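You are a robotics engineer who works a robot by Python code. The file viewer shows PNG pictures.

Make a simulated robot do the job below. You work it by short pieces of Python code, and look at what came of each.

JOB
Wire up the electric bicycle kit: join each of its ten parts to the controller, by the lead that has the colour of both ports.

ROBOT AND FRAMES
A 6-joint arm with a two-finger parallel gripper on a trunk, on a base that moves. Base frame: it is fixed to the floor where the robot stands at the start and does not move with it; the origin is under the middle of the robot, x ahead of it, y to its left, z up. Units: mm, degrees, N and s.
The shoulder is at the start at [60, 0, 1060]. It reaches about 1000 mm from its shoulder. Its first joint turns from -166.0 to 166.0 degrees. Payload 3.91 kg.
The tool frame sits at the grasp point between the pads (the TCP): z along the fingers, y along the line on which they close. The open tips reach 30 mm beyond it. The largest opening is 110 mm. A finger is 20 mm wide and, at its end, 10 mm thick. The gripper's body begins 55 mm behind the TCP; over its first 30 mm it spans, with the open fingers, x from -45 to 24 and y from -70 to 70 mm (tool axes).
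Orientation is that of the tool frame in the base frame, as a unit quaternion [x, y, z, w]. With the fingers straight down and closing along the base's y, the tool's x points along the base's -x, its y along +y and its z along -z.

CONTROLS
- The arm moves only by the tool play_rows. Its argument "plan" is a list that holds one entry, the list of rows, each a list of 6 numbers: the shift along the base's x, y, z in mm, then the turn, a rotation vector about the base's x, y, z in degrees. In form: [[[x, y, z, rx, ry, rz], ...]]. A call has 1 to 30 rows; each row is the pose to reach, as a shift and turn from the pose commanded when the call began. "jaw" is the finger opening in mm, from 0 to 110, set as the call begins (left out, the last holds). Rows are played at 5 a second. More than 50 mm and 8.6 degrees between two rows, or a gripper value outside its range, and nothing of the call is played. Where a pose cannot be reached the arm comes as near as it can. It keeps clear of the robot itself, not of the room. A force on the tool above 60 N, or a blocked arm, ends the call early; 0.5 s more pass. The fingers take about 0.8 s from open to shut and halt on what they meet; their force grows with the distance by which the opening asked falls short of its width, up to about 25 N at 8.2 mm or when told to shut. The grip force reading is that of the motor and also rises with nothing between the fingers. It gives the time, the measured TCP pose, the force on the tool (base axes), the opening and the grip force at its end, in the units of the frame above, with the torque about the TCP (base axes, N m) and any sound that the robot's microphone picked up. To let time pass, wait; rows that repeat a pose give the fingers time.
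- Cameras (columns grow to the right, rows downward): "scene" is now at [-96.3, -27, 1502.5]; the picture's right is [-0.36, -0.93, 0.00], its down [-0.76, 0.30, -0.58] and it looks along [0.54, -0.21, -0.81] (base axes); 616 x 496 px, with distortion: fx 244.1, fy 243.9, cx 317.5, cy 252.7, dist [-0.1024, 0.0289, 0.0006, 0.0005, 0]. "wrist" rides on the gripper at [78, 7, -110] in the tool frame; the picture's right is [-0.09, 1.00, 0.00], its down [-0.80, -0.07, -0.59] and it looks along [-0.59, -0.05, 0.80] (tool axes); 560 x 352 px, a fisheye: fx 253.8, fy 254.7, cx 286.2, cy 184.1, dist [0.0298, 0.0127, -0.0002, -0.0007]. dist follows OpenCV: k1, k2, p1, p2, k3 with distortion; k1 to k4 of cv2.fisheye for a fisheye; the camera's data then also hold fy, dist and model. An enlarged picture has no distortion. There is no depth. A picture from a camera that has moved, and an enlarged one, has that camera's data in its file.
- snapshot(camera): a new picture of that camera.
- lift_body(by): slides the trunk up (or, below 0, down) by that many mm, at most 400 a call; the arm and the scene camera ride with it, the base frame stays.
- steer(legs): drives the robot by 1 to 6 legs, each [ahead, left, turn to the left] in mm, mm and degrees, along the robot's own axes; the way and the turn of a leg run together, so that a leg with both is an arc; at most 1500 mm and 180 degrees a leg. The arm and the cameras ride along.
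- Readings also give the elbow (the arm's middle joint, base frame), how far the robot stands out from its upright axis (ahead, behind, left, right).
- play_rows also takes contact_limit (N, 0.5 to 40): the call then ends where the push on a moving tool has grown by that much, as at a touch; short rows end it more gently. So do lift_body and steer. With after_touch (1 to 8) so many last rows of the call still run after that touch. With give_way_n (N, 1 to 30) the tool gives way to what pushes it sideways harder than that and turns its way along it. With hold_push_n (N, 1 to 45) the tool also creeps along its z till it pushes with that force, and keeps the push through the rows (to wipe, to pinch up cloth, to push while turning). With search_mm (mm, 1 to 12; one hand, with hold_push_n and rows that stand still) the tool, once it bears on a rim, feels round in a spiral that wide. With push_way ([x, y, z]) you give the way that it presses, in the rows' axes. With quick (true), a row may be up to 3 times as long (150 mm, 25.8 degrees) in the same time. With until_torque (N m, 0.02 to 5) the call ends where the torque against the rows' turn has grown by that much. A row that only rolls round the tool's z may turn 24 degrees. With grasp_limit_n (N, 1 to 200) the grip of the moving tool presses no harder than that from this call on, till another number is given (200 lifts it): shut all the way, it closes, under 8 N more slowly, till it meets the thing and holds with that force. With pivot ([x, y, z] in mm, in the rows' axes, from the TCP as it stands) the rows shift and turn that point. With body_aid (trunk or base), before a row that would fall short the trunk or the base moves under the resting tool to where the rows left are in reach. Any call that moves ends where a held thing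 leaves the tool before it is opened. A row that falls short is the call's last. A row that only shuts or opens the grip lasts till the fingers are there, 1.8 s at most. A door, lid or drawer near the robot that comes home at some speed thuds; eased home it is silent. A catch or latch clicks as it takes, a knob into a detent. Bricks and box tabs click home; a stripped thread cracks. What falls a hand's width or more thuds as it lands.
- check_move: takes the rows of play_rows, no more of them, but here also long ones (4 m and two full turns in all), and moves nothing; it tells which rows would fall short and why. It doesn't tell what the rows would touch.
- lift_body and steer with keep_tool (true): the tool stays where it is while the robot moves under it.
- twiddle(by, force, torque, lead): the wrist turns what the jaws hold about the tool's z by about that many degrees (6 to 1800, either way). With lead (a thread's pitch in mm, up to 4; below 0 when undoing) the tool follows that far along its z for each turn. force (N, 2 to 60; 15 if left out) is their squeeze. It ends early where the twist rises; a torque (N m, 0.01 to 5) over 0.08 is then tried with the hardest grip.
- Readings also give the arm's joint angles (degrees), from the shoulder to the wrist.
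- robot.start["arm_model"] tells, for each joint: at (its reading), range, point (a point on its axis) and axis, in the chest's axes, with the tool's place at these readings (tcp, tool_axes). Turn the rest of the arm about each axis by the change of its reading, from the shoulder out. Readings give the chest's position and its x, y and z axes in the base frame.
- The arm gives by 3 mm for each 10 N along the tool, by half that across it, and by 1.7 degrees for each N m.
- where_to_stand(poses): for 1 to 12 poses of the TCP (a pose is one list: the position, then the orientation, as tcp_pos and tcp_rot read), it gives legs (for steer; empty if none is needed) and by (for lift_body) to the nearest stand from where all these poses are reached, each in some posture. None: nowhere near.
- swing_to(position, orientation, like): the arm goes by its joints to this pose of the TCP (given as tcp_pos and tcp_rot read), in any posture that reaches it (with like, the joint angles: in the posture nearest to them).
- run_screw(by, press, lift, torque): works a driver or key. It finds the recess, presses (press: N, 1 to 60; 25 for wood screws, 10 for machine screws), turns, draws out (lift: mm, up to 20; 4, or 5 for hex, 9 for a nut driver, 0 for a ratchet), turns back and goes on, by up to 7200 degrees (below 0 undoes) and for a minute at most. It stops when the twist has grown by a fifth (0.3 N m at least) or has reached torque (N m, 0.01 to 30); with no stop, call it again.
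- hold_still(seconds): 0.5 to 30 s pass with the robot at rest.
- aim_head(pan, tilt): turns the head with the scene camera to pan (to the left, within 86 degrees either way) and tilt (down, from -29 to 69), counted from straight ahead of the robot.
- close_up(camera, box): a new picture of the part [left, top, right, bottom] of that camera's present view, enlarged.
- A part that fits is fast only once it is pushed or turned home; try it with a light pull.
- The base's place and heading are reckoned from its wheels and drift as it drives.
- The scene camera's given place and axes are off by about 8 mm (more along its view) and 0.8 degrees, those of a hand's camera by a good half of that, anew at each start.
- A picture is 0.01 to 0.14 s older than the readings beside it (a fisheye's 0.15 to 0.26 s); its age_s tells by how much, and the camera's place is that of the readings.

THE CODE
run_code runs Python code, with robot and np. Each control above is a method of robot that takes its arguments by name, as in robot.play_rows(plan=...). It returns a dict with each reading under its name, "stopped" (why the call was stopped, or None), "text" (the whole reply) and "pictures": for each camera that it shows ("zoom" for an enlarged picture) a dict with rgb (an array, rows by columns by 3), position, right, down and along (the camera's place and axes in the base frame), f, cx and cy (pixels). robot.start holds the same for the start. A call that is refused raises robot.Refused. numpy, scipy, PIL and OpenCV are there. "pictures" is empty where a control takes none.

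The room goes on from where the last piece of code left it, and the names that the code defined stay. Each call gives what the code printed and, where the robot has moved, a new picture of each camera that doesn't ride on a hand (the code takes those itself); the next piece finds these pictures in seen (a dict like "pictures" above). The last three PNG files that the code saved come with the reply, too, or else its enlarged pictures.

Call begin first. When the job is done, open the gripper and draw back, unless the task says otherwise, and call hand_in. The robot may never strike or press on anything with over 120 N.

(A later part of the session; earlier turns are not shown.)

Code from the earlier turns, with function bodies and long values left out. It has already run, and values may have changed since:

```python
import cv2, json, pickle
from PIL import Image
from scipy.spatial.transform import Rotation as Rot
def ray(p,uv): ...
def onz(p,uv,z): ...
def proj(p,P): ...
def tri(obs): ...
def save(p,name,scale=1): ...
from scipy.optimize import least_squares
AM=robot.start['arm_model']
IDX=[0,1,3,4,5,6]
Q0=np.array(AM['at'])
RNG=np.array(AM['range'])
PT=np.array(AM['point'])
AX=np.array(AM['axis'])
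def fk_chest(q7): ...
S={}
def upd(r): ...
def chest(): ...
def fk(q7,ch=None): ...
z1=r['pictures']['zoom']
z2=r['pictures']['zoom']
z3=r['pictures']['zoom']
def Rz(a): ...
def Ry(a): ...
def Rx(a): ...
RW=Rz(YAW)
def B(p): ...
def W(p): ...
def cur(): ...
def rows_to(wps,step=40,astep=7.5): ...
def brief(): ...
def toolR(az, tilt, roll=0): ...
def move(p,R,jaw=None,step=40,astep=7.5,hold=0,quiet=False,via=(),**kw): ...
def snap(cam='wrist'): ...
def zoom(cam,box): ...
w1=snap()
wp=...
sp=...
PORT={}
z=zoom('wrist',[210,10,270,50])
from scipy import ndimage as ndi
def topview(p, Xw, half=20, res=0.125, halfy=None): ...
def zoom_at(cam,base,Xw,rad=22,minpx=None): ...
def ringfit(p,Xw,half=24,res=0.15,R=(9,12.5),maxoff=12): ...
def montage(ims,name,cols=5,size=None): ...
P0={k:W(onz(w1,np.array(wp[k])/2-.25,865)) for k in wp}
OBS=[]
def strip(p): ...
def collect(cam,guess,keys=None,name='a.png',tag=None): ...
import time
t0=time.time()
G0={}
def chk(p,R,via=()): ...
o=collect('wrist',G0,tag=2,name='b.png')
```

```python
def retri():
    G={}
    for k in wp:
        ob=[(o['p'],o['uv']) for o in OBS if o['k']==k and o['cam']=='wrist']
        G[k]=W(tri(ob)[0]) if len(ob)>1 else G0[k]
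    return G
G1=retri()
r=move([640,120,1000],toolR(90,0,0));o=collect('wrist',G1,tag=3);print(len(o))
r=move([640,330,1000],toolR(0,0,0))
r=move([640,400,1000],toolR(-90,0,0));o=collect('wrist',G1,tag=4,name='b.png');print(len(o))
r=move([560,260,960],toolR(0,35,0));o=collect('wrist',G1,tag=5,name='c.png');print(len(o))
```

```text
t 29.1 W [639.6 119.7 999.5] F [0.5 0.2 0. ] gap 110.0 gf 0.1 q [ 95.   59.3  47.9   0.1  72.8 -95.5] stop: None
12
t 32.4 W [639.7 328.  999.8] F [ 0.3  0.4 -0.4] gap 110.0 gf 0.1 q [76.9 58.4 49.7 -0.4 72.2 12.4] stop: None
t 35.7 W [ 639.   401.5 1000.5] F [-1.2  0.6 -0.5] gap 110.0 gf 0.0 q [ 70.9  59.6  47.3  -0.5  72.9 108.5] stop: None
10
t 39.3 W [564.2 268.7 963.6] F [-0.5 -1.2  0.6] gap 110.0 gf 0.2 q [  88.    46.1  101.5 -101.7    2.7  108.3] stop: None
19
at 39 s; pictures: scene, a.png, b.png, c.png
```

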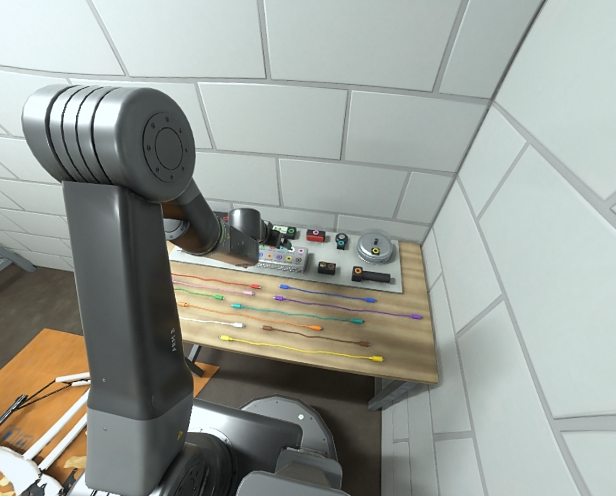

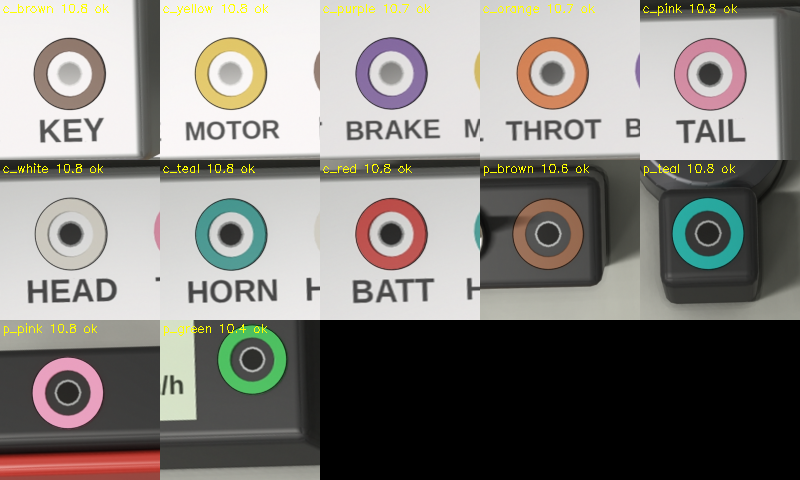

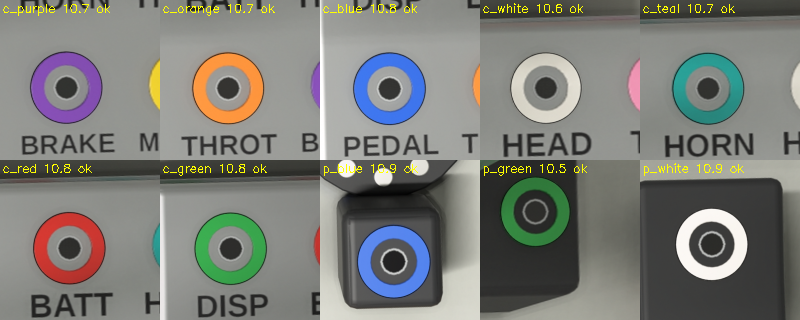

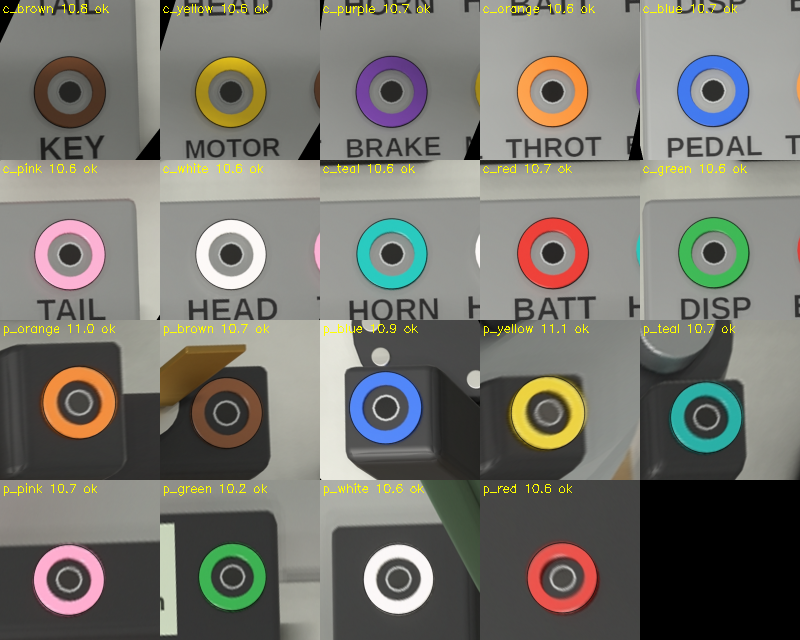

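```python
def corr(p,x):
    q=dict(p);M=np.array([p['right'],p['down'],p['along']]).T
    U,_,Vt=np.linalg.svd(M);M=U@Vt
    M2=M@Rot.from_rotvec(np.radians(x[3:6])).as_matrix()
    q['position']=np.array(p['position'])+M@np.array(x[:3]);q['right'],q['down'],q['along']=M2.T
    return q
keys=list(wp)
def ba(obs,perview=0):
    tags=sorted({o['tag'] for o in obs})
    def f(x):
        P=x[7:7+60].reshape(20,3);e=[]
        for o in obs:
            c=corr(o['p'],x[:6])
            if perview: c=corr(c,x[67+6*tags.index(o['tag']):][:6])
            X=B(P[keys.index(o['k'])]);d=ray(c,o['uv']);v=X-c['position']
            e+=list(np.cross(v,d))
            # size
            dist0=np.linalg.norm(B(o['X'])-o['p']['position'])
            e.append((o['r']*np.linalg.norm(v)/dist0-x[6])*2)
        if perview: e+=list(x[67:]*np.tile([.3,.3,.3,2,2,2],len(tags))*perview)
        return np.array(e)
    x0=np.r_[np.zeros(6),10.5,np.array([G1[k] for k in keys]).ravel(),np.zeros(6*len(tags) if perview else 0)]
    s=least_squares(f,x0,loss='soft_l1',f_scale=0.4,max_nfev=25)
    e=s.fun[:4*len(obs)].reshape(-1,4)
    return s.x,e,tags
t0=time.time()
x,e,tags=ba(OBS)
np.set_printoptions(precision=2)
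print(x[:7],time.time()-t0)
for t in tags: print(t,np.sqrt((e[[o['tag']==t for o in OBS]]**2).mean(0)))
for k,P in zip(keys,x[7:67].reshape(20,3)): print(k,P)
print(OBS[0]['p']['right'],repr(OBS[0]['p']['right'][0]))
```

```text
[ 0.92 -4.43  4.48 -0.15  0.15  0.52 10.75] 28.739009380340576
0 [0.27 0.3  0.46 0.15]
1 [2.82 0.99 0.72 0.12]
2 [0.2  0.48 0.24 0.13]
3 [0.38 0.39 0.14 0.14]
4 [0.5  0.51 0.5  0.13]
5 [0.31 0.34 0.57 0.2 ]
c_brown [593.25 186.03 851.12]
c_yellow [592.54 222.02 851.23]
c_purple [591.51 258.01 851.42]
c_orange [590.73 293.97 851.62]
c_blue [589.72 330.04 852.13]
c_pink [637.4  187.02 850.84]
c_white [636.28 222.93 851.25]
c_teal [635.51 258.82 851.36]
c_red [634.64 294.78 851.44]
c_green [633.52 330.89 852.15]
p_orange [586.43 -27.8  849.53]
p_brown [593.76  67.84 842.69]
p_blue [570.17 447.67 838.79]
p_purple [599.18 547.98 842.43]
p_yellow [682.98 -85.7  859.31]
p_teal [719.87  45.07 835.5 ]
p_pink [747.42 151.09 846.1 ]
p_green [744.8  252.34 838.7 ]
p_white [740.2  410.69 857.83]
p_red [729.52 521.21 876.8 ]
[0.86 0.51 0.04] np.float64(0.8617)
at 39 s; pictures: none, as the robot has not moved
```

```python
for o,ee in zip(OBS,e):
    if np.linalg.norm(ee[:3])>1.3 or abs(ee[3])>0.4: print(o['tag'],o['k'],ee)
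OBS=[o for o,ee in zip(OBS,e) if np.linalg.norm(ee[:3])<2.5]
def ba(obs,pv=1.0,x0=None):
    tags=sorted({o['tag'] for o in obs});ti=np.array([tags.index(o['tag']) for o in obs]);ki=np.array([keys.index(o['k']) for o in obs])
    M=np.array([np.array([o['p']['right'],o['p']['down'],o['p']['along']]).T for o in obs]);C=np.array([o['p']['position'] for o in obs])
    dc=np.array([m.T@ray(o['p'],o['uv']) for m,o in zip(M,obs)])
    k=np.array([o['r']/np.linalg.norm(B(o['X'])-o['p']['position']) for o in obs])
    def f(x):
        P=B(x[7:67].reshape(20,3))[ki];V=x[67:].reshape(-1,6)[ti]
        c=C+np.einsum('nij,nj->ni',M,x[:3]+V[:,:3]);d=np.einsum('nij,nj->ni',M,Rot.from_rotvec(np.radians(x[3:6]+V[:,3:])).apply(dc))
        v=P-c
        return np.r_[np.c_[np.cross(v,d),(k*np.linalg.norm(v,axis=1)-x[6])*2].ravel(),x[67:]*np.tile([.6,.6,.6,3,3,3],len(tags))*pv]
    x0=np.r_[np.zeros(6),10.5,np.array([G1[k] for k in keys]).ravel(),np.zeros(6*len(tags))]
    s=least_squares(f,x0,loss='soft_l1',f_scale=0.4)
    return s.x,s.fun[:4*len(obs)].reshape(-1,4),tags
x,e,tags=ba(OBS)
print(x[:7]);print(x[67:].reshape(-1,6))
for t in tags: print(t,np.sqrt((e[[o['tag']==t for o in OBS]]**2).mean(0)))
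PORT={k:P for k,P in zip(keys,x[7:67].reshape(20,3))}
for k in PORT: print(k,PORT[k])
CAL={'wrist':x[:6].copy(),'scene':np.zeros(6)}
```

```text
0 p_purple [ 0.83 -0.22  1.05 -0.18]
1 c_brown [-2.73  1.22  0.69  0.12]
1 c_yellow [-2.87  1.27  0.55 -0.06]
1 c_purple [-3.04  1.08  0.52  0.03]
1 c_orange [-3.14  0.97  0.38 -0.11]
1 c_blue [-3.31  0.72  0.27  0.01]
1 c_pink [-2.82  1.32  0.26 -0.16]
1 c_white [-2.89  1.03  0.32 -0.14]
1 c_teal [-3.04  0.85  0.27 -0.15]
1 c_red [-3.13  0.73  0.12 -0.02]
1 c_green [-3.3   0.46  0.02 -0.11]
1 p_brown [-2.33  1.35  0.81  0.02]
1 p_blue [-3.41  0.36 -0.45 -0.05]
1 p_purple [-2.19  0.23 -0.98 -0.08]
1 p_yellow [-1.89  1.59 -0.18  0.33]
1 p_teal [-2.32  1.29 -0.05  0.18]
1 p_pink [-2.47  1.1  -0.41  0.07]
1 p_white [-2.68  0.15 -1.07 -0.06]
1 p_red [-2.78  0.42 -2.14 -0.1 ]
2 p_orange [ 0.22  1.34 -0.53  0.2 ]
4 p_green [-0.72  1.28 -0.68  0.01]
[ 2.53 -5.49  3.13 -0.44 -0.07  0.46 10.76]
[[-0.06 -0.14  0.18  0.   -0.04 -0.03]
 [ 0.46 -0.47 -0.31  0.18  0.12  0.1 ]
 [ 0.   -0.02  0.03  0.    0.02  0.07]
 [-0.2   0.25  0.09 -0.04 -0.03 -0.01]
 [ 0.42 -0.14  0.31  0.02  0.05 -0.05]
 [-0.69  0.59 -0.33 -0.15 -0.11 -0.06]]
0 [0.04 0.04 0.05 0.13]
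1 [0.13 0.06 0.07 0.24]
2 [0.03 0.06 0.02 0.11]
3 [0.04 0.05 0.02 0.14]
4 [0.11 0.05 0.04 0.11]
5 [0.04 0.03 0.03 0.16]
c_brown [592.85 185.91 852.32]
c_yellow [592.26 221.93 852.35]
c_purple [591.64 258.01 852.21]
c_orange [590.98 294.06 852.27]
c_blue [590.3  330.07 852.26]
c_pink [636.94 186.75 852.43]
c_white [636.33 222.8  852.38]
c_teal [635.69 258.79 852.4 ]
c_red [635.01 294.8  852.28]
c_green [634.35 330.88 852.37]
p_orange [584.66 -27.45 852.46]
p_brown [592.91  67.81 844.45]
p_blue [571.07 447.93 838.4 ]
p_purple [599.92 548.81 841.68]
p_yellow [680.77 -85.73 862.53]
p_teal [718.57  45.   838.45]
p_pink [746.77 150.66 848.42]
p_green [745.05 251.74 840.48]
p_white [741.18 410.92 858.32]
p_red [730.28 521.1  877.31]
at 39 s; pictures: none, as the robot has not moved
```

```python
_snap,_zoom=snap,zoom
def snap(cam='wrist',raw=False):
    p=_snap(cam);return p if raw else corr(p,CAL[cam])
def zoom(cam,box,raw=False):
    p=_zoom(cam,box);return p if raw else corr(p,CAL[cam])
r=move([560,270,1040],toolR(0,10,0),astep=4)
r=move([400,420,1150],toolR(0,0,0),jaw=15,hold=2)
sv=dict(CAL);o=collect('scene',PORT,tag='s0');print(len(o))
SO=o;OBS=[q for q in OBS if q['cam']=='wrist']
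def f(x): return np.concatenate([np.cross(B(PORT[q['k']])-corr(q['p'],x)['position'],ray(corr(q['p'],x),q['uv'])) for q in SO]+[x*[.03,.03,.03,.3,.3,.3]])
s=least_squares(f,np.zeros(6),loss='soft_l1',f_scale=.4);print(s.x,np.std(s.fun));CAL['scene']=s.x
```

```text
t 39.7 W [565.06 268.44 964.4 ] F [ 0.7 -0.2  0. ] gap 110.0 gf 0.1 q [ 86.   45.8 101.5 -86.8   3.6  95.1] stop: None
t 40.8 W [563.73 270.72 966.8 ] F [-0.4 -0.4 -0.6] gap 15.5 gf 0.0 q [ 83.5  45.4 101.  -69.3   5.1  79.7] stop: None
13
[-1.94  0.65 12.37  0.5   0.43 -1.19] 0.11833762117196146
at 41 s; pictures: scene, a.png
```

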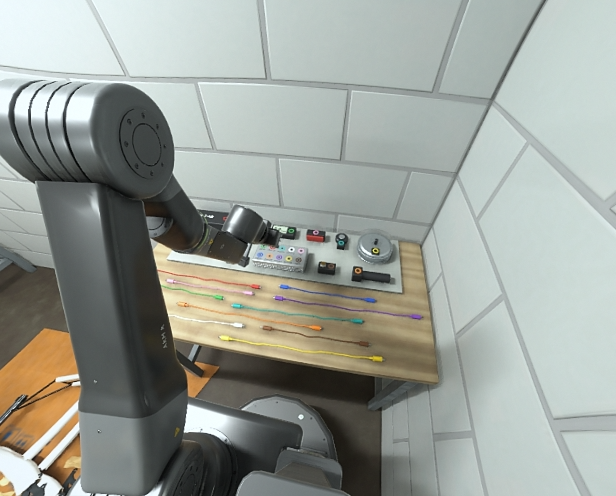

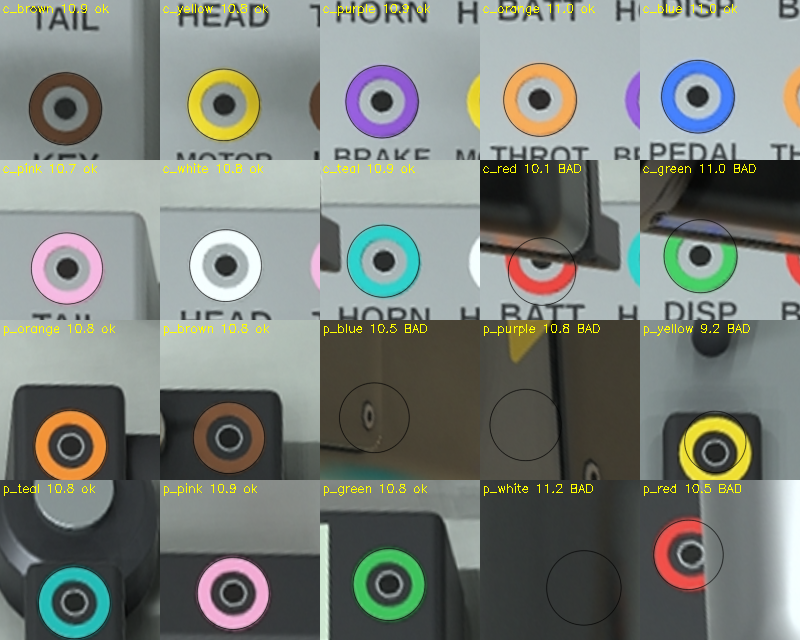

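```python
print(r['text'])
def q7(q6): 
    q=np.zeros(7);q[IDX]=q6;return q
def qnow(): return np.array(S['joint angles'])[IDX]
LO=RNG[IDX,0];HI=RNG[IDX,1]
def fkJ(q6,ch=None):
    c,C=ch or chest()
    R=C.copy();t=c.copy();pts=[];axs=[]
    for j,i in enumerate(IDX):
        a=AX[i]/np.linalg.norm(AX[i]);pts.append(R@PT[i]+t);axs.append(R@a)
        th=np.radians(q6[j]-Q0[i]);K=np.array([[0,-a[2],a[1]],[a[2],0,-a[0]],[-a[1],a[0],0]]);Ri=np.eye(3)+np.sin(th)*K+(1-np.cos(th))*K@K
        t=R@(PT[i]-Ri@PT[i])+t;R=R@Ri
    p=R@np.array(AM['tcp'])+t;pts=np.array(pts);axs=np.array(axs)
    J=np.r_[np.cross(axs,p-pts).T,axs.T*200]
    return p,R@np.array(AM['tool_axes']).T,J,pts
def ik(p,R,q,ch=None,it=60):
    q=np.array(q,float)
    for i in range(it):
        pp,RR,J,_=fkJ(q,ch);e=np.r_[p-pp,Rot.from_matrix(R@RR.T).as_rotvec()*200]
        if np.linalg.norm(e)<0.05: return q,True
        dq=np.degrees(J.T@np.linalg.solve(J@J.T+np.eye(6)*9,e));q=q+dq*min(1,15/np.abs(dq).max())
    return q,False
def margin(q): return float(np.minimum(q-LO,HI-q).min())
def sing(q,ch=None): return float(np.linalg.svd(fkJ(q,ch)[2])[1][-1])
def jmove(qt,jaw=None,jstep=9,hold=1,**kw):
    # follow a straight line in joint space, by Cartesian rows
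    while True:
        qa=qnow();pm,Rm=fkJ(qa)[:2]
        n=max(1,int(np.ceil(np.abs(qt-qa).max()/jstep)))
        while True:
            ps=[fkJ(qa+(qt-qa)*i/n)[:2] for i in range(n+1)]
            if max(np.linalg.norm(a[0]-b[0]) for a,b in zip(ps,ps[1:]))<42 and max(np.degrees(Rot.from_matrix(a[1]@b[1].T).magnitude()) for a,b in zip(ps,ps[1:]))<8: break
            n+=1
        rows=[[float(v) for v in np.r_[p-pm,Rot.from_matrix(R@Rm.T).as_rotvec(degrees=True)]] for p,R in ps[1:]]
        last=len(rows)+hold<=30
        rows=rows+[rows[-1]]*hold if last else rows[:28]
        if jaw is not None: kw['jaw']=jaw
        r=upd(robot.play_rows(plan=[rows],**kw));brief()
        if last or r['stopped'] or np.abs(qnow()-qa).max()<2: return r
qt,ok=ik(B([400,420,1150]),toolR(0,0,0),[60,20,90,0,70,20]);print(qt,ok)
qa=qnow()
for s_ in np.linspace(0,1,6): 
    p,R=fkJ(qa+(qt-qa)*s_)[:2];print(W(p),RW.T@R[:,2])
print(W(fkJ(qa)[0]),W(cur()[0]))
```

```text
t: 40.8
tcp_pos: [545.1, -306.5, 966.8]
tcp_rot: [0.489, 0.828, -0.129, 0.244]
force: [-0.4, -0.4, -0.6]
torque: [0.02, 0.03, 0.0]
finger_gap: 15.5
grip_force: 0.0
joint angles: [83.5, 45.4, 0.0, 101.0, -69.3, 5.1, 79.7]
elbow: [368.1, -35.7, 1433.2]
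out of reach, approached as far as the arm can: row 1 (row 1: the arm can't take that pose from this posture; short by 32.0 mm and 4.0 degrees)
joints allow a turn about the tool's z of: [110.0, -260.0]
trunk travel left (down, up): [-514.0, 26.0]
robot x, y, heading: [141.3, 129.5, 34.2]
stands out: [280.0, 280.0, 280.0, 615.0]
chest position: [141.5, 130.3, 1099.3]
chest axes: [[0.826, 0.5637, 0.0003], [-0.5637, 0.826, 0.0018], [0.0008, -0.0017, 1.0]]
head pan, tilt: [-80.1, 50.0]
[59.23 23.26 84.65 -0.12 71.97 30.12] True
[563.86 270.07 967.84] [ 0.53 -0.03 -0.85]
[ 567.78  269.9  1016.77] [ 0.53 -0.17 -0.83]
[ 549.38  284.54 1056.51] [ 0.46 -0.23 -0.86]
[ 513.31  316.05 1087.78] [ 0.34 -0.22 -0.91]
[ 462.96  363.17 1116.32] [ 0.19 -0.14 -0.97]
[ 400.  420. 1150.] [-0. -0. -1.]
[563.86 270.07 967.84] [563.73 270.72 966.8 ]
at 41 s; pictures: none, as the robot has not moved
```

```python
r=jmove(qt,jstep=6)
if np.abs(qnow()-qt).max()>3: print(r['text'])
```

```text
t 43.7 W [ 397.75  421.6  1150.5 ] F [-0.3  0.  -0.9] gap 15.5 gf 0.0 q [59.1 23.2 84.8 -0.3 71.9 30.2] stop: None
at 44 s; pictures: scene
```

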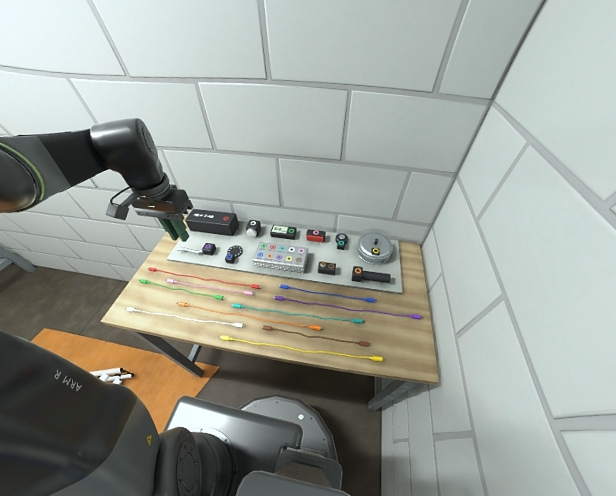

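```python
CAL['scene']=np.zeros(6)
Gs={k:W(onz(snap0,proj(corr(snap0,s.x),B(PORT[k])),PORT[k][2])) for snap0 in [snap('scene')] for k in PORT}
o=collect('scene',Gs,tag='s1');print(len(o));OBS=[q for q in OBS if q['cam']=='wrist']
SO1=o
def fs(x,SO): return np.concatenate([np.cross(B(PORT[q['k']])-corr(q['p'],x)['position'],ray(corr(q['p'],x),q['uv'])) for q in SO]+[x*[.03,.03,.03,.3,.3,.3]])
s1=least_squares(fs,np.zeros(6),loss='soft_l1',f_scale=.4,args=(SO1,));print(s1.x,np.std(s1.fun),np.std(fs(s1.x,SO)));CAL['scene']=s1.x
def planeview(p,O,eu,ev,ur,vr,res=0.3,grid=10):
    # picture of the plane O+u*eu+v*ev (base frame); u to the right, v down
    u=np.arange(ur[0],ur[1],res);v=np.arange(vr[0],vr[1],res)
    G=O+u[None,:,None]*eu+v[:,None,None]*ev
    uv=proj(p,G.reshape(-1,3)).reshape(len(v),len(u),2).astype(np.float32)
    im=cv2.remap(p['rgb'],uv[...,0],uv[...,1],cv2.INTER_CUBIC)
    if grid:
        ov=im.copy()
        for a in np.arange(np.ceil(ur[0]/grid)*grid,ur[1],grid):
            x=int(round((a-ur[0])/res));cv2.line(ov,(x,0),(x,len(v)),(255,255,0) if a%(5*grid) else (255,0,0),1)
        for a in np.arange(np.ceil(vr[0]/grid)*grid,vr[1],grid):
            y=int(round((a-vr[0])/res));cv2.line(ov,(0,y),(len(u),y),(255,255,0) if a%(5*grid) else (255,0,0),1)
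        im=cv2.addWeighted(im,.75,ov,.25,0)
        for a in np.arange(np.ceil(ur[0]/grid/2)*grid*2,ur[1],2*grid): cv2.putText(im,'%d'%a,(int((a-ur[0])/res)-8,12),0,.38,(255,0,255),1)
        for a in np.arange(np.ceil(vr[0]/grid/2)*grid*2,vr[1],2*grid): cv2.putText(im,'%d'%a,(0,int((a-vr[0])/res)+4),0,.38,(255,0,255),1)
    return im
sc=snap('scene');cam=sc['position']
def face(pW,axis,ref):
    pb=B(pW);v=pb-cam;v/=np.linalg.norm(v)
    zt=np.array([0,0,-1.]);zt-=v*(zt@v);zt/=np.linalg.norm(zt)
    if axis=='y': y=v*ref;x=np.cross(y,zt)
    else: x=v*ref;y=np.cross(zt,x)
    return np.array([x,y,zt]).T
for ax,ref in (('y',1),('y',-1),('x',1),('x',-1)):
    print(ax,ref,ik(B([400,330,1200]),face([400,330,1280],ax,ref),qnow()))
```

```text
20
[-2.34  0.89 12.65  0.52  0.45 -1.23] 0.11687143669403316 0.13142196549547042
y 1 (array([ 66.08,  30.49,  72.05,  -9.07, 105.98,  72.23]), True)
y -1 (array([  66.09,   30.49,   72.05,   -9.08,  105.99, -107.79]), True)
x 1 (array([ 66.09,  30.5 ,  72.04,  -9.07, 105.99, 162.21]), True)
x -1 (array([ 66.08,  30.48,  72.06,  -9.07, 105.99, -17.78]), True)
at 44 s; pictures: a.png
```

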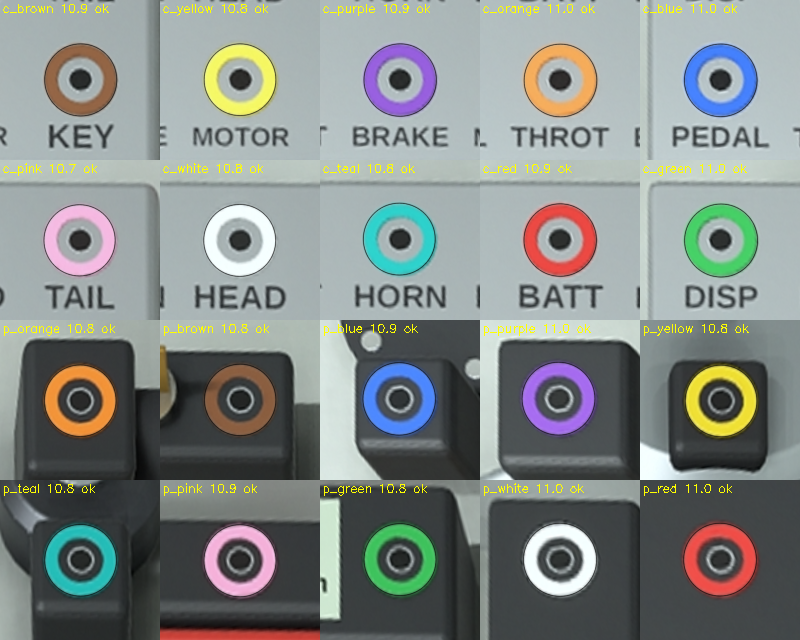

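```python
def handview(name,ax):
    sc=snap('scene');p,R=cur()
    c=p-R[:,2]*80;u=proj(sc,c);h=170/np.linalg.norm(c-sc['position'])*244
    z=zoom('scene',[u[0]-h*1.24,u[1]-h,u[0]+h*1.24,u[1]+h])
    Image.fromarray(planeview(z,p,R[:,ax],R[:,2],(-130,140),(-220,50),res=0.3)).save(name)
    c=p;u=proj(sc,c);h=42
    z=zoom('scene',[u[0]-h*1.24,u[1]-h,u[0]+h*1.24,u[1]+h])
    return planeview(z,p,R[:,ax],R[:,2],(-50,50),(-60,40),res=0.17)
qt,ok=ik(B([400,330,1200]),face([400,330,1280],'y',1),qnow());jmove(qt)
i1=handview('a.png',0)
qt,ok=ik(B([400,330,1200]),face([400,330,1280],'x',-1),qnow());jmove(qt)
i2=handview('b.png',1)
montage([i1,i2],'c.png')
```

```text
t 45.9 W [ 398.54  328.76 1200.4 ] F [0.  0.3 0.9] gap 15.5 gf 0.0 q [ 66.3  30.5  72.   -8.9 106.2  71.9] stop: None
t 48.6 W [ 398.06  330.68 1199.4 ] F [-0.6  0.8 -0.2] gap 15.5 gf 0.1 q [ 66.2  30.7  71.7  -8.6 106.2 -18. ] stop: None
at 49 s; pictures: scene, a.png, b.png, c.png
```

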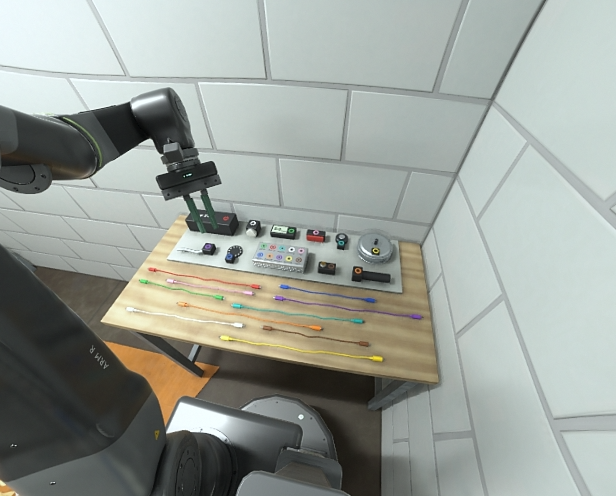

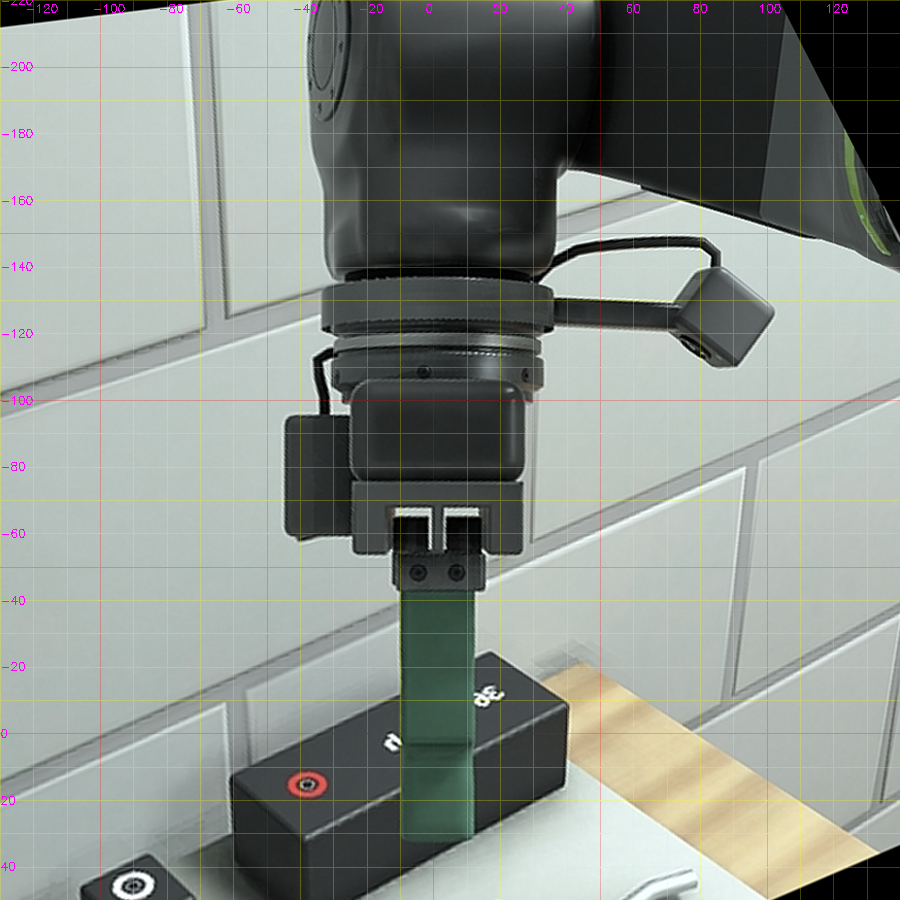

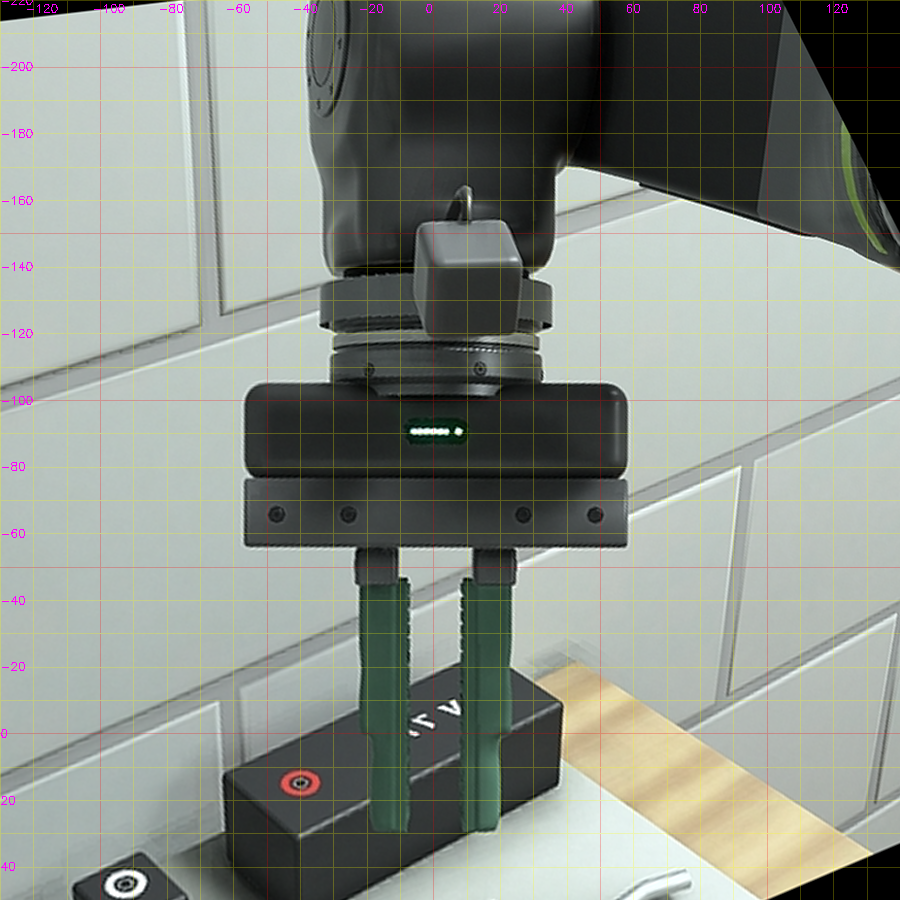

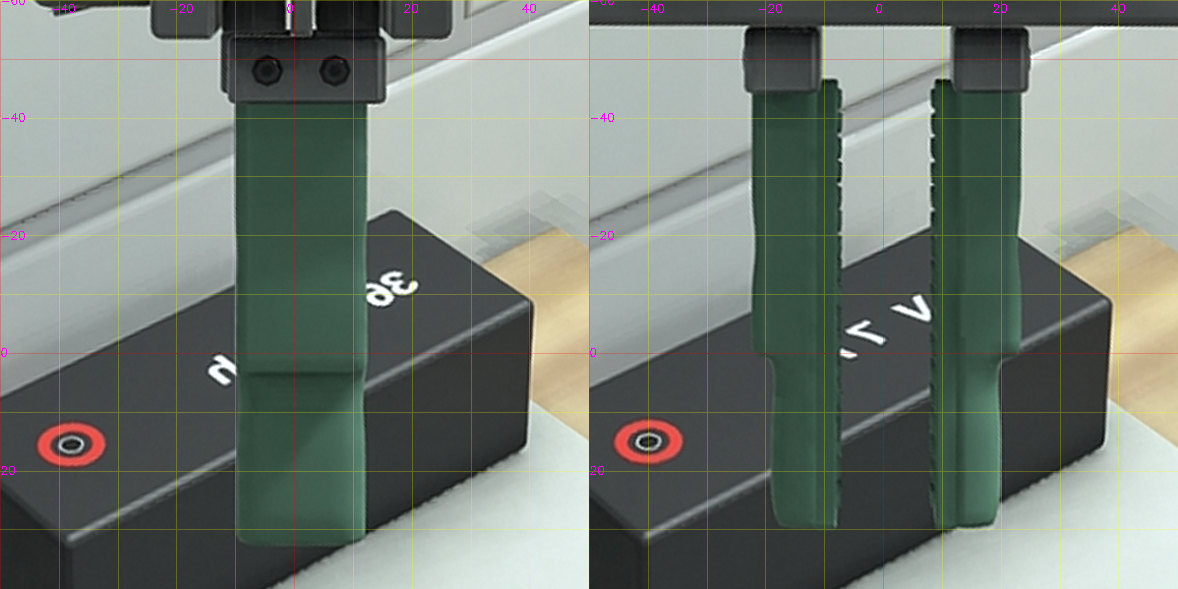

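```python
def goto(pW,R,seed=None,jaw=None,**kw):
    qt,ok=ik(B(pW),R,qnow() if seed is None else seed)
    assert ok and margin(qt)>1,(qt,ok)
    return jmove(qt,jaw=jaw,**kw)
goto([470,330,920],toolR(0,-20,0),jaw=100,hold=3)
wa=snap();save(wa,'a.png',2)
za=zoom_at('wrist',wa,np.array([468,222,812.]),rad=50)
goto([500,190,920],toolR(0,-20,0),hold=3)
wb=snap()
zb=zoom_at('wrist',wb,np.array([468,222,812.]),rad=50)
save(za,'b.png');save(zb,'c.png')
```

```text
t 50.8 W [468.25 331.72 920.8 ] F [-0.4  0.2 -0.1] gap 99.9 gf 0.0 q [74.6 54.9 74.9  4.8 69.4 12.5] stop: None
t 53.1 W [500.52 190.21 919.  ] F [ 0.6 -0.3  1.1] gap 99.9 gf 0.1 q [89.  57.7 69.4  0.1 72.6  0.3] stop: None
at 53 s; pictures: scene, a.png, b.png, c.png
```

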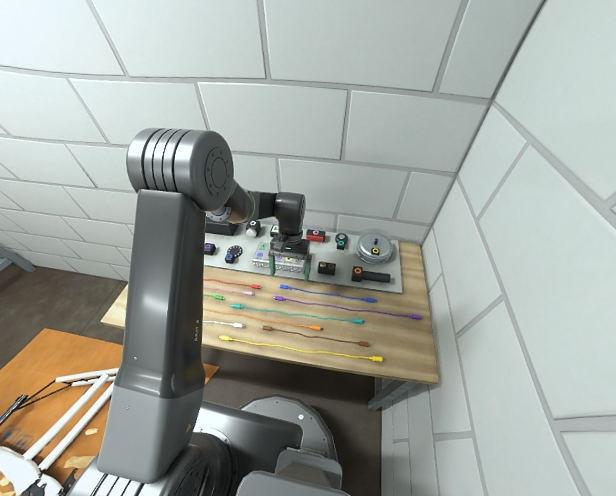

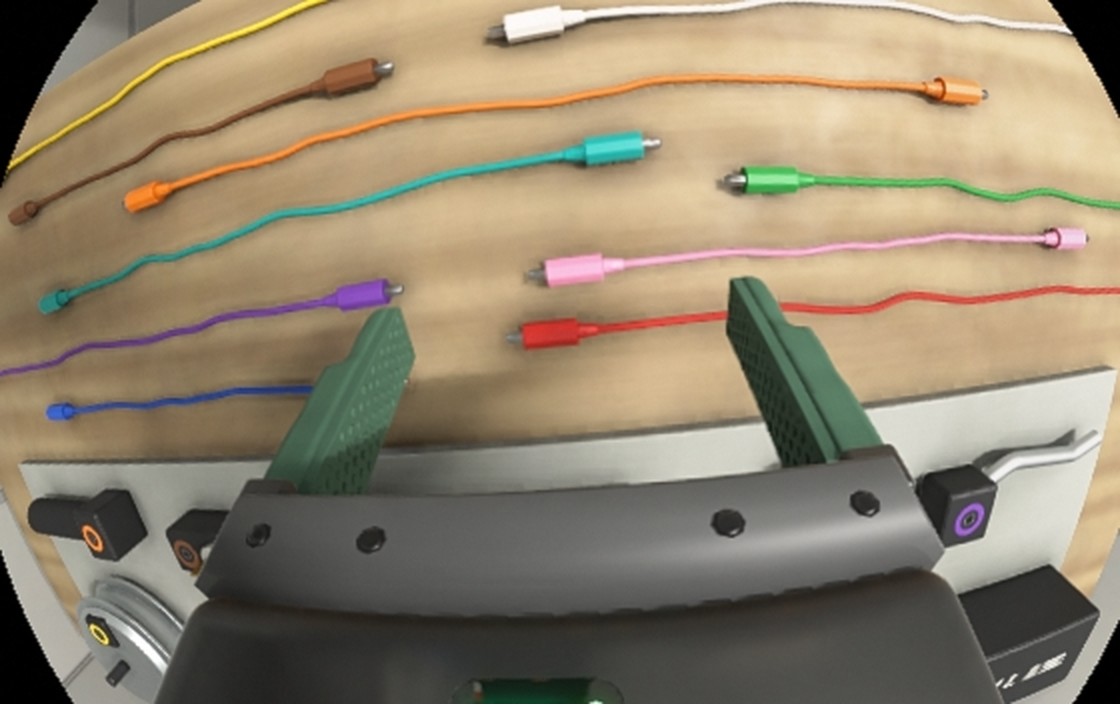

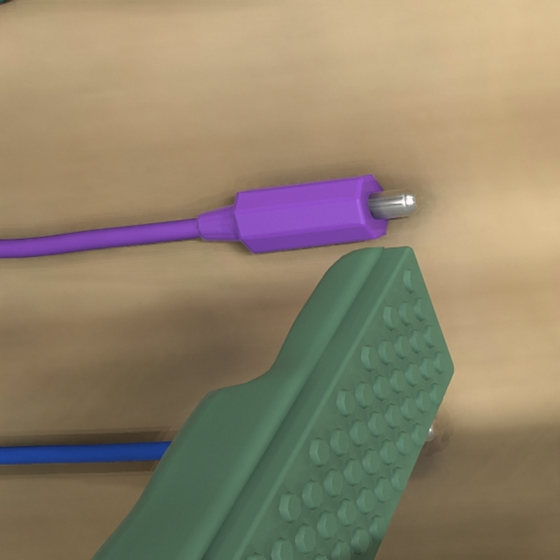

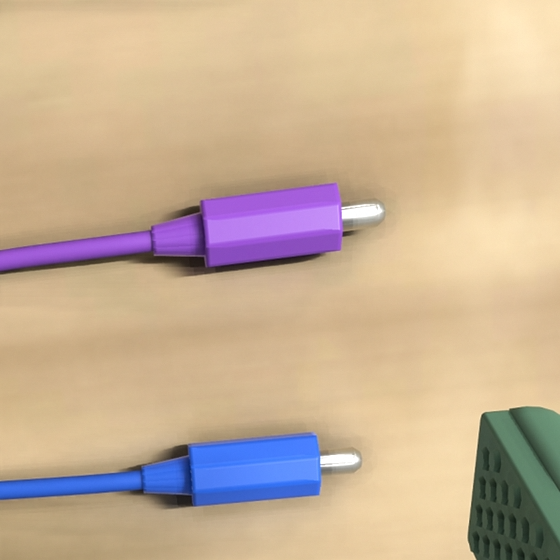

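```python
for a,b in (((416,203),(385,211)),((198,229),(153,241))):
    X,res=tri([(za,a),(zb,b)]);print(W(X),res)
zp=W(X)[2]
O=B([0,0,zp])
im=planeview(zb,B([447,215,zp]),B([0,-1,0]),B([-1,0,0]),(-50,40),(-50,30),res=0.1,grid=5);Image.fromarray(im).save('a.png')
goto([380,560,1150],toolR(0,0,0),hold=3)
def mosaic(zpl,nr=(220,800),tr=(-280,820),res=1.0,tiles=(3,2),grid=50):
    sc=snap('scene');out=None
    ns=np.linspace(nr[1],nr[0],tiles[1]+1);ts=np.linspace(tr[1],tr[0],tiles[0]+1);rowsI=[]
    for i in range(tiles[1]):
        row=[]
        for j in range(tiles[0]):
            c=np.array([[n,t,zpl] for n in ns[i:i+2] for t in ts[j:j+2]]);u=proj(sc,B(c));lo=u.min(0)-3;hi=u.max(0)+3
            z=zoom('scene',[max(lo[0],0),max(lo[1],0),min(hi[0],615),min(hi[1],495)])
            row.append(planeview(z,B([0,0,zpl]),B([0,-1,0]),B([-1,0,0]),(-ts[j],-ts[j+1]),(-ns[i],-ns[i+1]),res=res,grid=0))
        rowsI.append(np.hstack(row))
    w=min(r_.shape[1] for r_ in rowsI);im=np.ascontiguousarray(np.vstack([r_[:,:w] for r_ in rowsI]));raw=im.copy()
    if grid:
        ov=im.copy()
        for t in np.arange(np.ceil(tr[0]/grid)*grid,tr[1],grid): x=int((tr[1]-t)/res);cv2.line(ov,(x,0),(x,im.shape[0]),(0,0,0),1)
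        for n in np.arange(np.ceil(nr[0]/grid)*grid,nr[1],grid): y=int((nr[1]-n)/res);cv2.line(ov,(0,y),(im.shape[1],y),(0,0,0),1)
        im=cv2.addWeighted(im,.85,ov,.15,0)
        for t in np.arange(np.ceil(tr[0]/grid)*grid,tr[1],grid): cv2.putText(im,'%d'%t,(int((tr[1]-t)/res)-10,im.shape[0]-4),0,.38,(0,0,160),1)
        for n in np.arange(np.ceil(nr[0]/grid)*grid,nr[1],grid): cv2.putText(im,'%d'%n,(0,int((nr[1]-n)/res)+4),0,.38,(0,0,160),1)
    return im,raw
im,raw0=mosaic(zp,nr=(220,820),tr=(-290,820),res=0.74);Image.fromarray(im).save('b.png')
```

```text
[452.95 246.03 809.86] [0.29 0.29]
[454.19 201.66 811.01] [0.38 0.38]
t 57.1 W [ 378.06  560.15 1150.8 ] F [-0.5 -0.6  0.7] gap 99.9 gf 0.2 q [44.6 29.8 75.3  0.1 75.2 44.7] stop: None
at 57 s; pictures: scene, a.png, b.png
```

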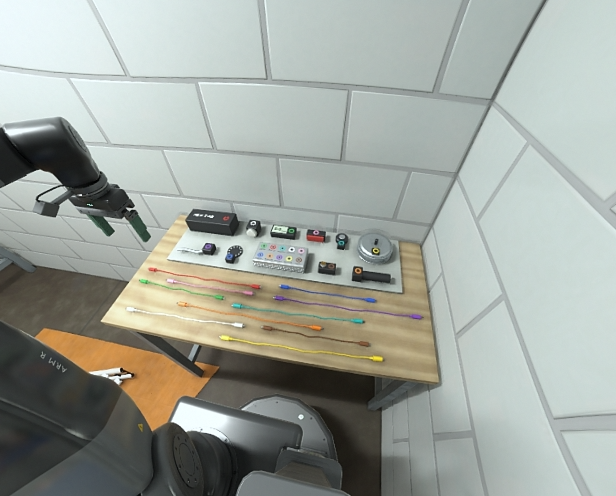

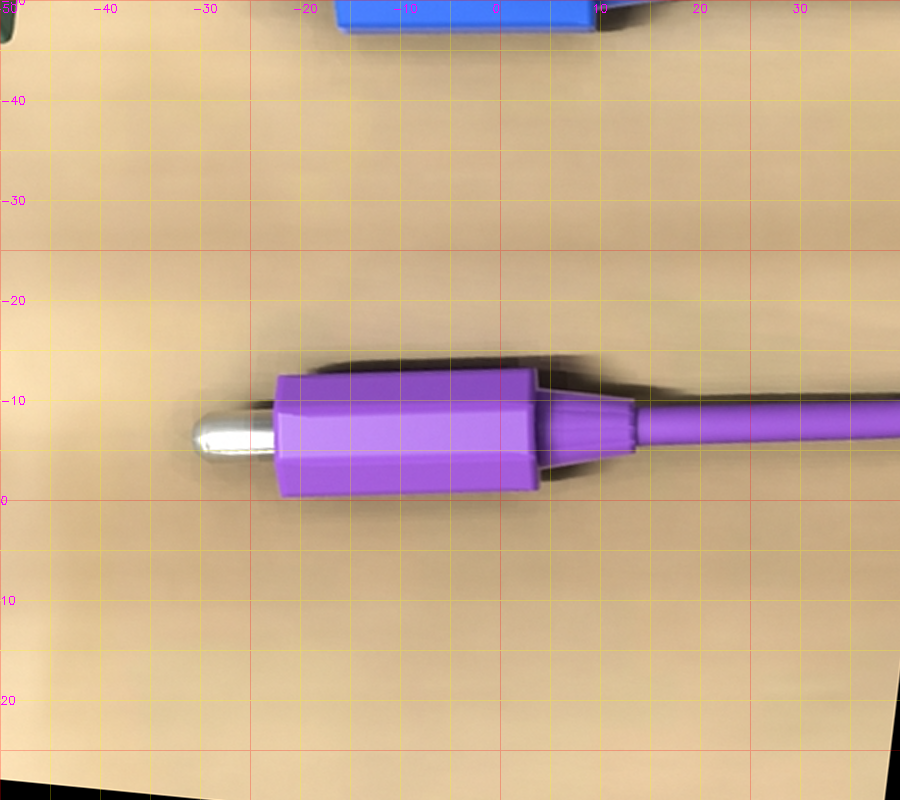

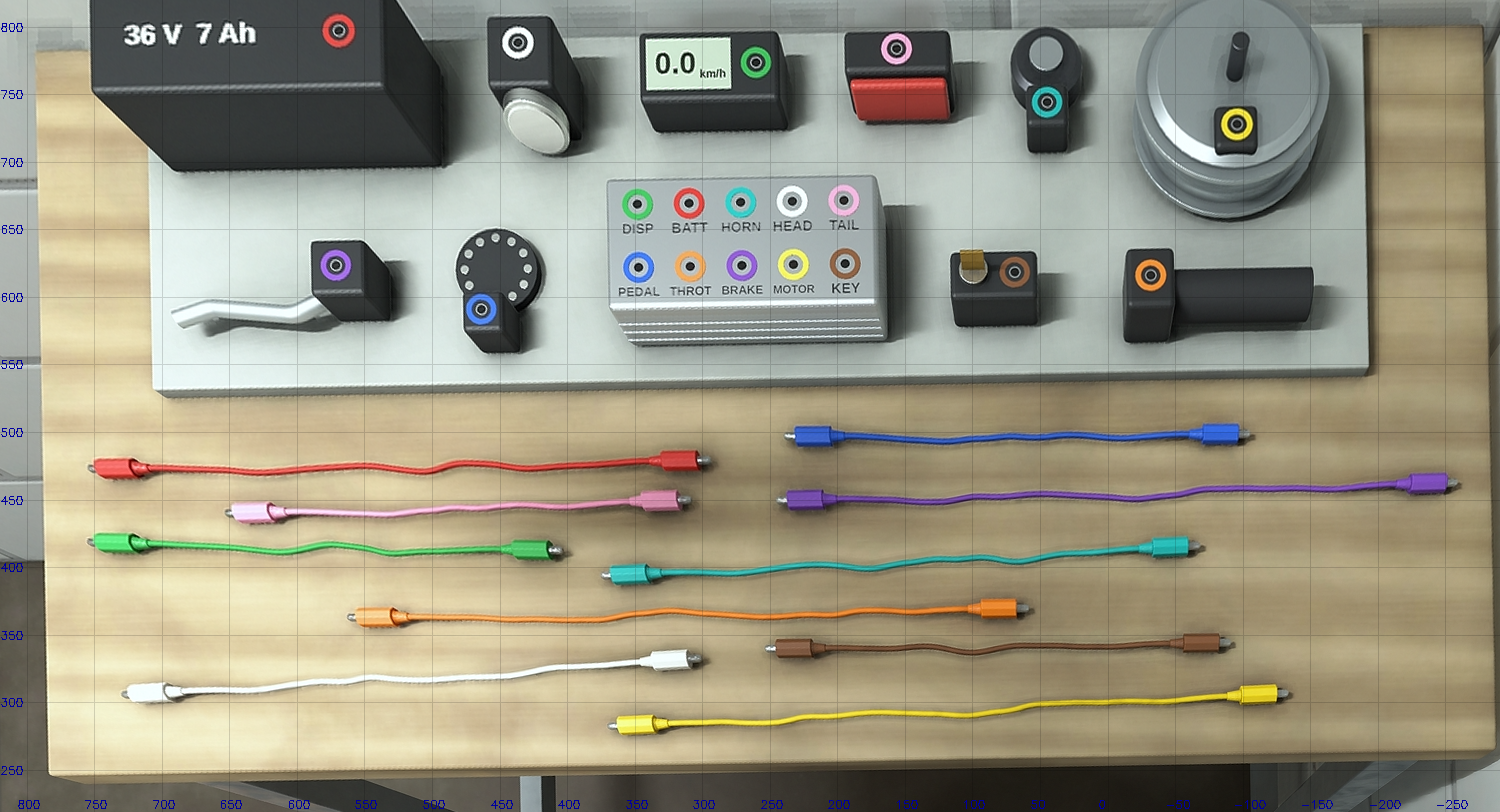

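```python
ZT=804.5
def pickR(az,th): return toolR(az,90-th,180)
def insR(az,th): return toolR(az,th,0)
print(RW.T@pickR(-90,35)); print(RW.T@insR(0,35))
c0,C0=chest()
def sols(p,R,ch=None):
    out=[]
    for q4 in (-150,-90,0,90,150):
        for q5 in (-60,60):
            for q6 in (-100,100):
                q,ok=ik(p,R,[85,45,80,q4,q5,q6],ch,it=40)
                q[3]=(q[3]+180)%360-180;q[5]=(q[5]+180)%360-180
                if ok and margin(q)>0 and not any(np.abs(q-o).max()<2 for o in out): out.append(q)
    return out
np.set_printoptions(precision=0)
for dz in (0,-200):
    ch=(c0+[0,0,dz],C0);print('dz',dz)
    for k,az in (('c_green',0),('c_pink',0),('c_purple',0),('c_purple',25),('p_green',35),('p_pink',45),('p_white',-45),('p_red',-30),('p_yellow',0),('p_orange',0),('p_purple',0)):
        R=insR(az,38);p=B(PORT[k]+[0,0,18])-R@[0,0,22]
        print(k,az,[(q,round(sing(q,ch))) for q in sols(p,R,ch)])
    for P,az in (([450,328],-90),([413,420],-90),([285,347],90),([500,400],120),([480,150],-130),([450,260],180),([474,735],90)):
        R=pickR(az,38);p=B(P+[ZT+6])-R@[0,0,22]
        print(P,az,[(q,round(sing(q,ch))) for q in sols(p,R,ch)])
np.set_printoptions(precision=1)
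```

```text
[[ 0.   -1.    0.  ]
 [-0.57 -0.   -0.82]
 [ 0.82  0.   -0.57]]
[[-0.82  0.    0.57]
 [-0.    1.    0.  ]
 [-0.57  0.   -0.82]]
dz 0
c_green 0 [(array([  87.,   58.,   81.,  159.,   -3., -158.]), 10), (array([  87.,   59.,   87., -162.,    4.,  164.]), 10)]
c_pink 0 [(array([89., 59., 84., -2., -1.,  2.]), 2), (array([89., 58., 83.,  6.,  1., -6.]), 2)]
c_purple 0 []
c_purple 25 [(array([ 92.,  57.,  98., -59., -19.,  36.]), 32), (array([ 92.,  55.,  82.,  64.,  19., -85.]), 34)]
p_green 35 [(array([  99.,   72.,   61., -122.,  -31.,   88.]), 42), (array([ 92.,  70.,  49.,  40.,  36., -65.]), 68)]
p_pink 45 [(array([ 109.,   76.,   49., -132.,  -49.,   84.]), 63), (array([102.,  74.,  38.,  41.,  53., -78.]), 86)]
p_white -45 [(array([  72.,   75.,   34.,  140.,  -58., -100.]), 85), (array([ 65.,  77.,  45., -46.,  54.,  96.]), 66)]
p_red -30 [(array([  65.,   74.,   33.,  142.,  -55., -109.]), 84), (array([ 57.,  76.,  43., -45.,  50.,  88.]), 63)]
p_yellow 0 [(array([ 124.,   69.,   62., -126.,  -25.,  101.]), 35), (array([115.,  68.,  51.,  32.,  30., -50.]), 60)]
p_orange 0 [(array([119.,  61.,  89., -78., -18.,  54.]), 27), (array([116.,  59.,  73.,  51.,  21., -71.]), 40)]
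p_purple 0 [(array([  62.,   62.,   68.,  131.,  -22., -111.]), 43), (array([ 58.,  63.,  84., -95.,  19., 120.]), 27)]
[450, 328] -90 [(array([ 56.,  72.,  84., -46.,  67., -22.]), 98), (array([ 66.,  70.,  71., 131., -74., 143.]), 120)]
[413, 420] -90 [(array([ 46.,  73.,  79., -36.,  73., -21.]), 106), (array([ 56.,  71.,  68., 138., -80., 146.]), 121)]
[285, 347] 90 [(array([106.,  68., 124., -97., -50., 165.]), 62), (array([101.,  65., 105.,  72.,  55.,  12.]), 90)]
[500, 400] 120 [(array([  94.,   77.,   68., -138.,  -76., -151.]), 99), (array([86., 75., 56., 45., 82., 43.]), 112)]
[480, 150] -130 [(array([ 91.,  76.,  55., 142., -88., 144.]), 112), (array([ 81.,  77.,  65., -32.,  83., -24.]), 104)]
[450, 260] 180 [(array([ 83.,  79.,  51.,   5., 101.,   5.]), 108)]
[474, 735] 90 [(array([  57.,   75.,   77.,  -83.,  -42., -144.]), 59), (array([56., 72., 60., 76., 43., 65.]), 71)]
dz -200
c_green 0 [(array([ 74.,  39.,  84., -26.,  22.,  36.]), 34)]
c_pink 0 [(array([ 103.,   39.,   84., -157.,  -22.,  147.]), 34), (array([89., 38., 80.,  0., 23., -0.]), 42)]
c_purple 0 [(array([ 81.,  34.,  92., -17.,  17.,  23.]), 28)]
c_purple 25 [(array([ 100.,   36.,   93., -129.,  -28.,  103.]), 40), (array([ 89.,  34.,  82.,  29.,  32., -45.]), 58)]
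p_green 35 [(array([ 101.,   56.,   56., -142.,  -46.,  112.]), 66), (array([ 91.,  54.,  47.,  29.,  50., -50.]), 91)]
p_pink 45 [(array([ 110.,   61.,   44., -141.,  -63.,  100.]), 73), (array([102.,  60.,  35.,  34.,  67., -66.]), 85)]
p_white -45 [(array([  72.,   61.,   29.,  145.,  -72., -112.]), 80), (array([ 64.,  63.,  38., -38.,  69.,  82.]), 70)]
p_red -30 [(array([  66.,   61.,   27.,  148.,  -70., -121.]), 76), (array([ 57.,  63.,  35., -36.,  67.,  73.]), 66)]
p_yellow 0 [(array([ 125.,   54.,   54., -148.,  -43.,  126.]), 64), (array([115.,  53.,  47.,  22.,  47., -36.]), 87)]
p_orange 0 [(array([ 125.,   41.,   82., -136.,  -31.,  111.]), 46), (array([114.,  40.,  72.,  27.,  35., -42.]), 65)]
p_purple 0 [(array([  64.,   43.,   68.,  153.,  -36., -137.]), 68), (array([ 53.,  45.,  78., -43.,  32.,  69.]), 48)]
[450, 328] -90 [(array([ 66.,  48.,  75., 134., -86., 129.]), 132), (array([ 56.,  49.,  87., -42.,  81., -35.]), 117)]
[413, 420] -90 [(array([ 56.,  50.,  71., 139., -93., 134.]), 133), (array([ 45.,  51.,  82., -35.,  88., -31.]), 123)]
[285, 347] 90 [(array([ 111.,   33.,  127., -123.,  -61., -159.]), 89), (array([ 98.,  30., 111.,  58.,  66.,  43.]), 106)]
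[500, 400] 120 [(array([  95.,   57.,   71., -140.,  -89., -140.]), 112), (array([86., 55., 59., 45., 94., 55.]), 121)]
[480, 150] -130 [(array([  91.,   56.,   59.,  141., -101.,  133.]), 123), (array([ 81.,  57.,  69., -32.,  97., -33.]), 118)]
[450, 260] 180 []
[474, 735] 90 [(array([  59.,   54.,   81., -103.,  -45., -118.]), 62), (array([55., 52., 64., 61., 48., 87.]), 81)]
at 57 s; pictures: none, as the robot has not moved
```

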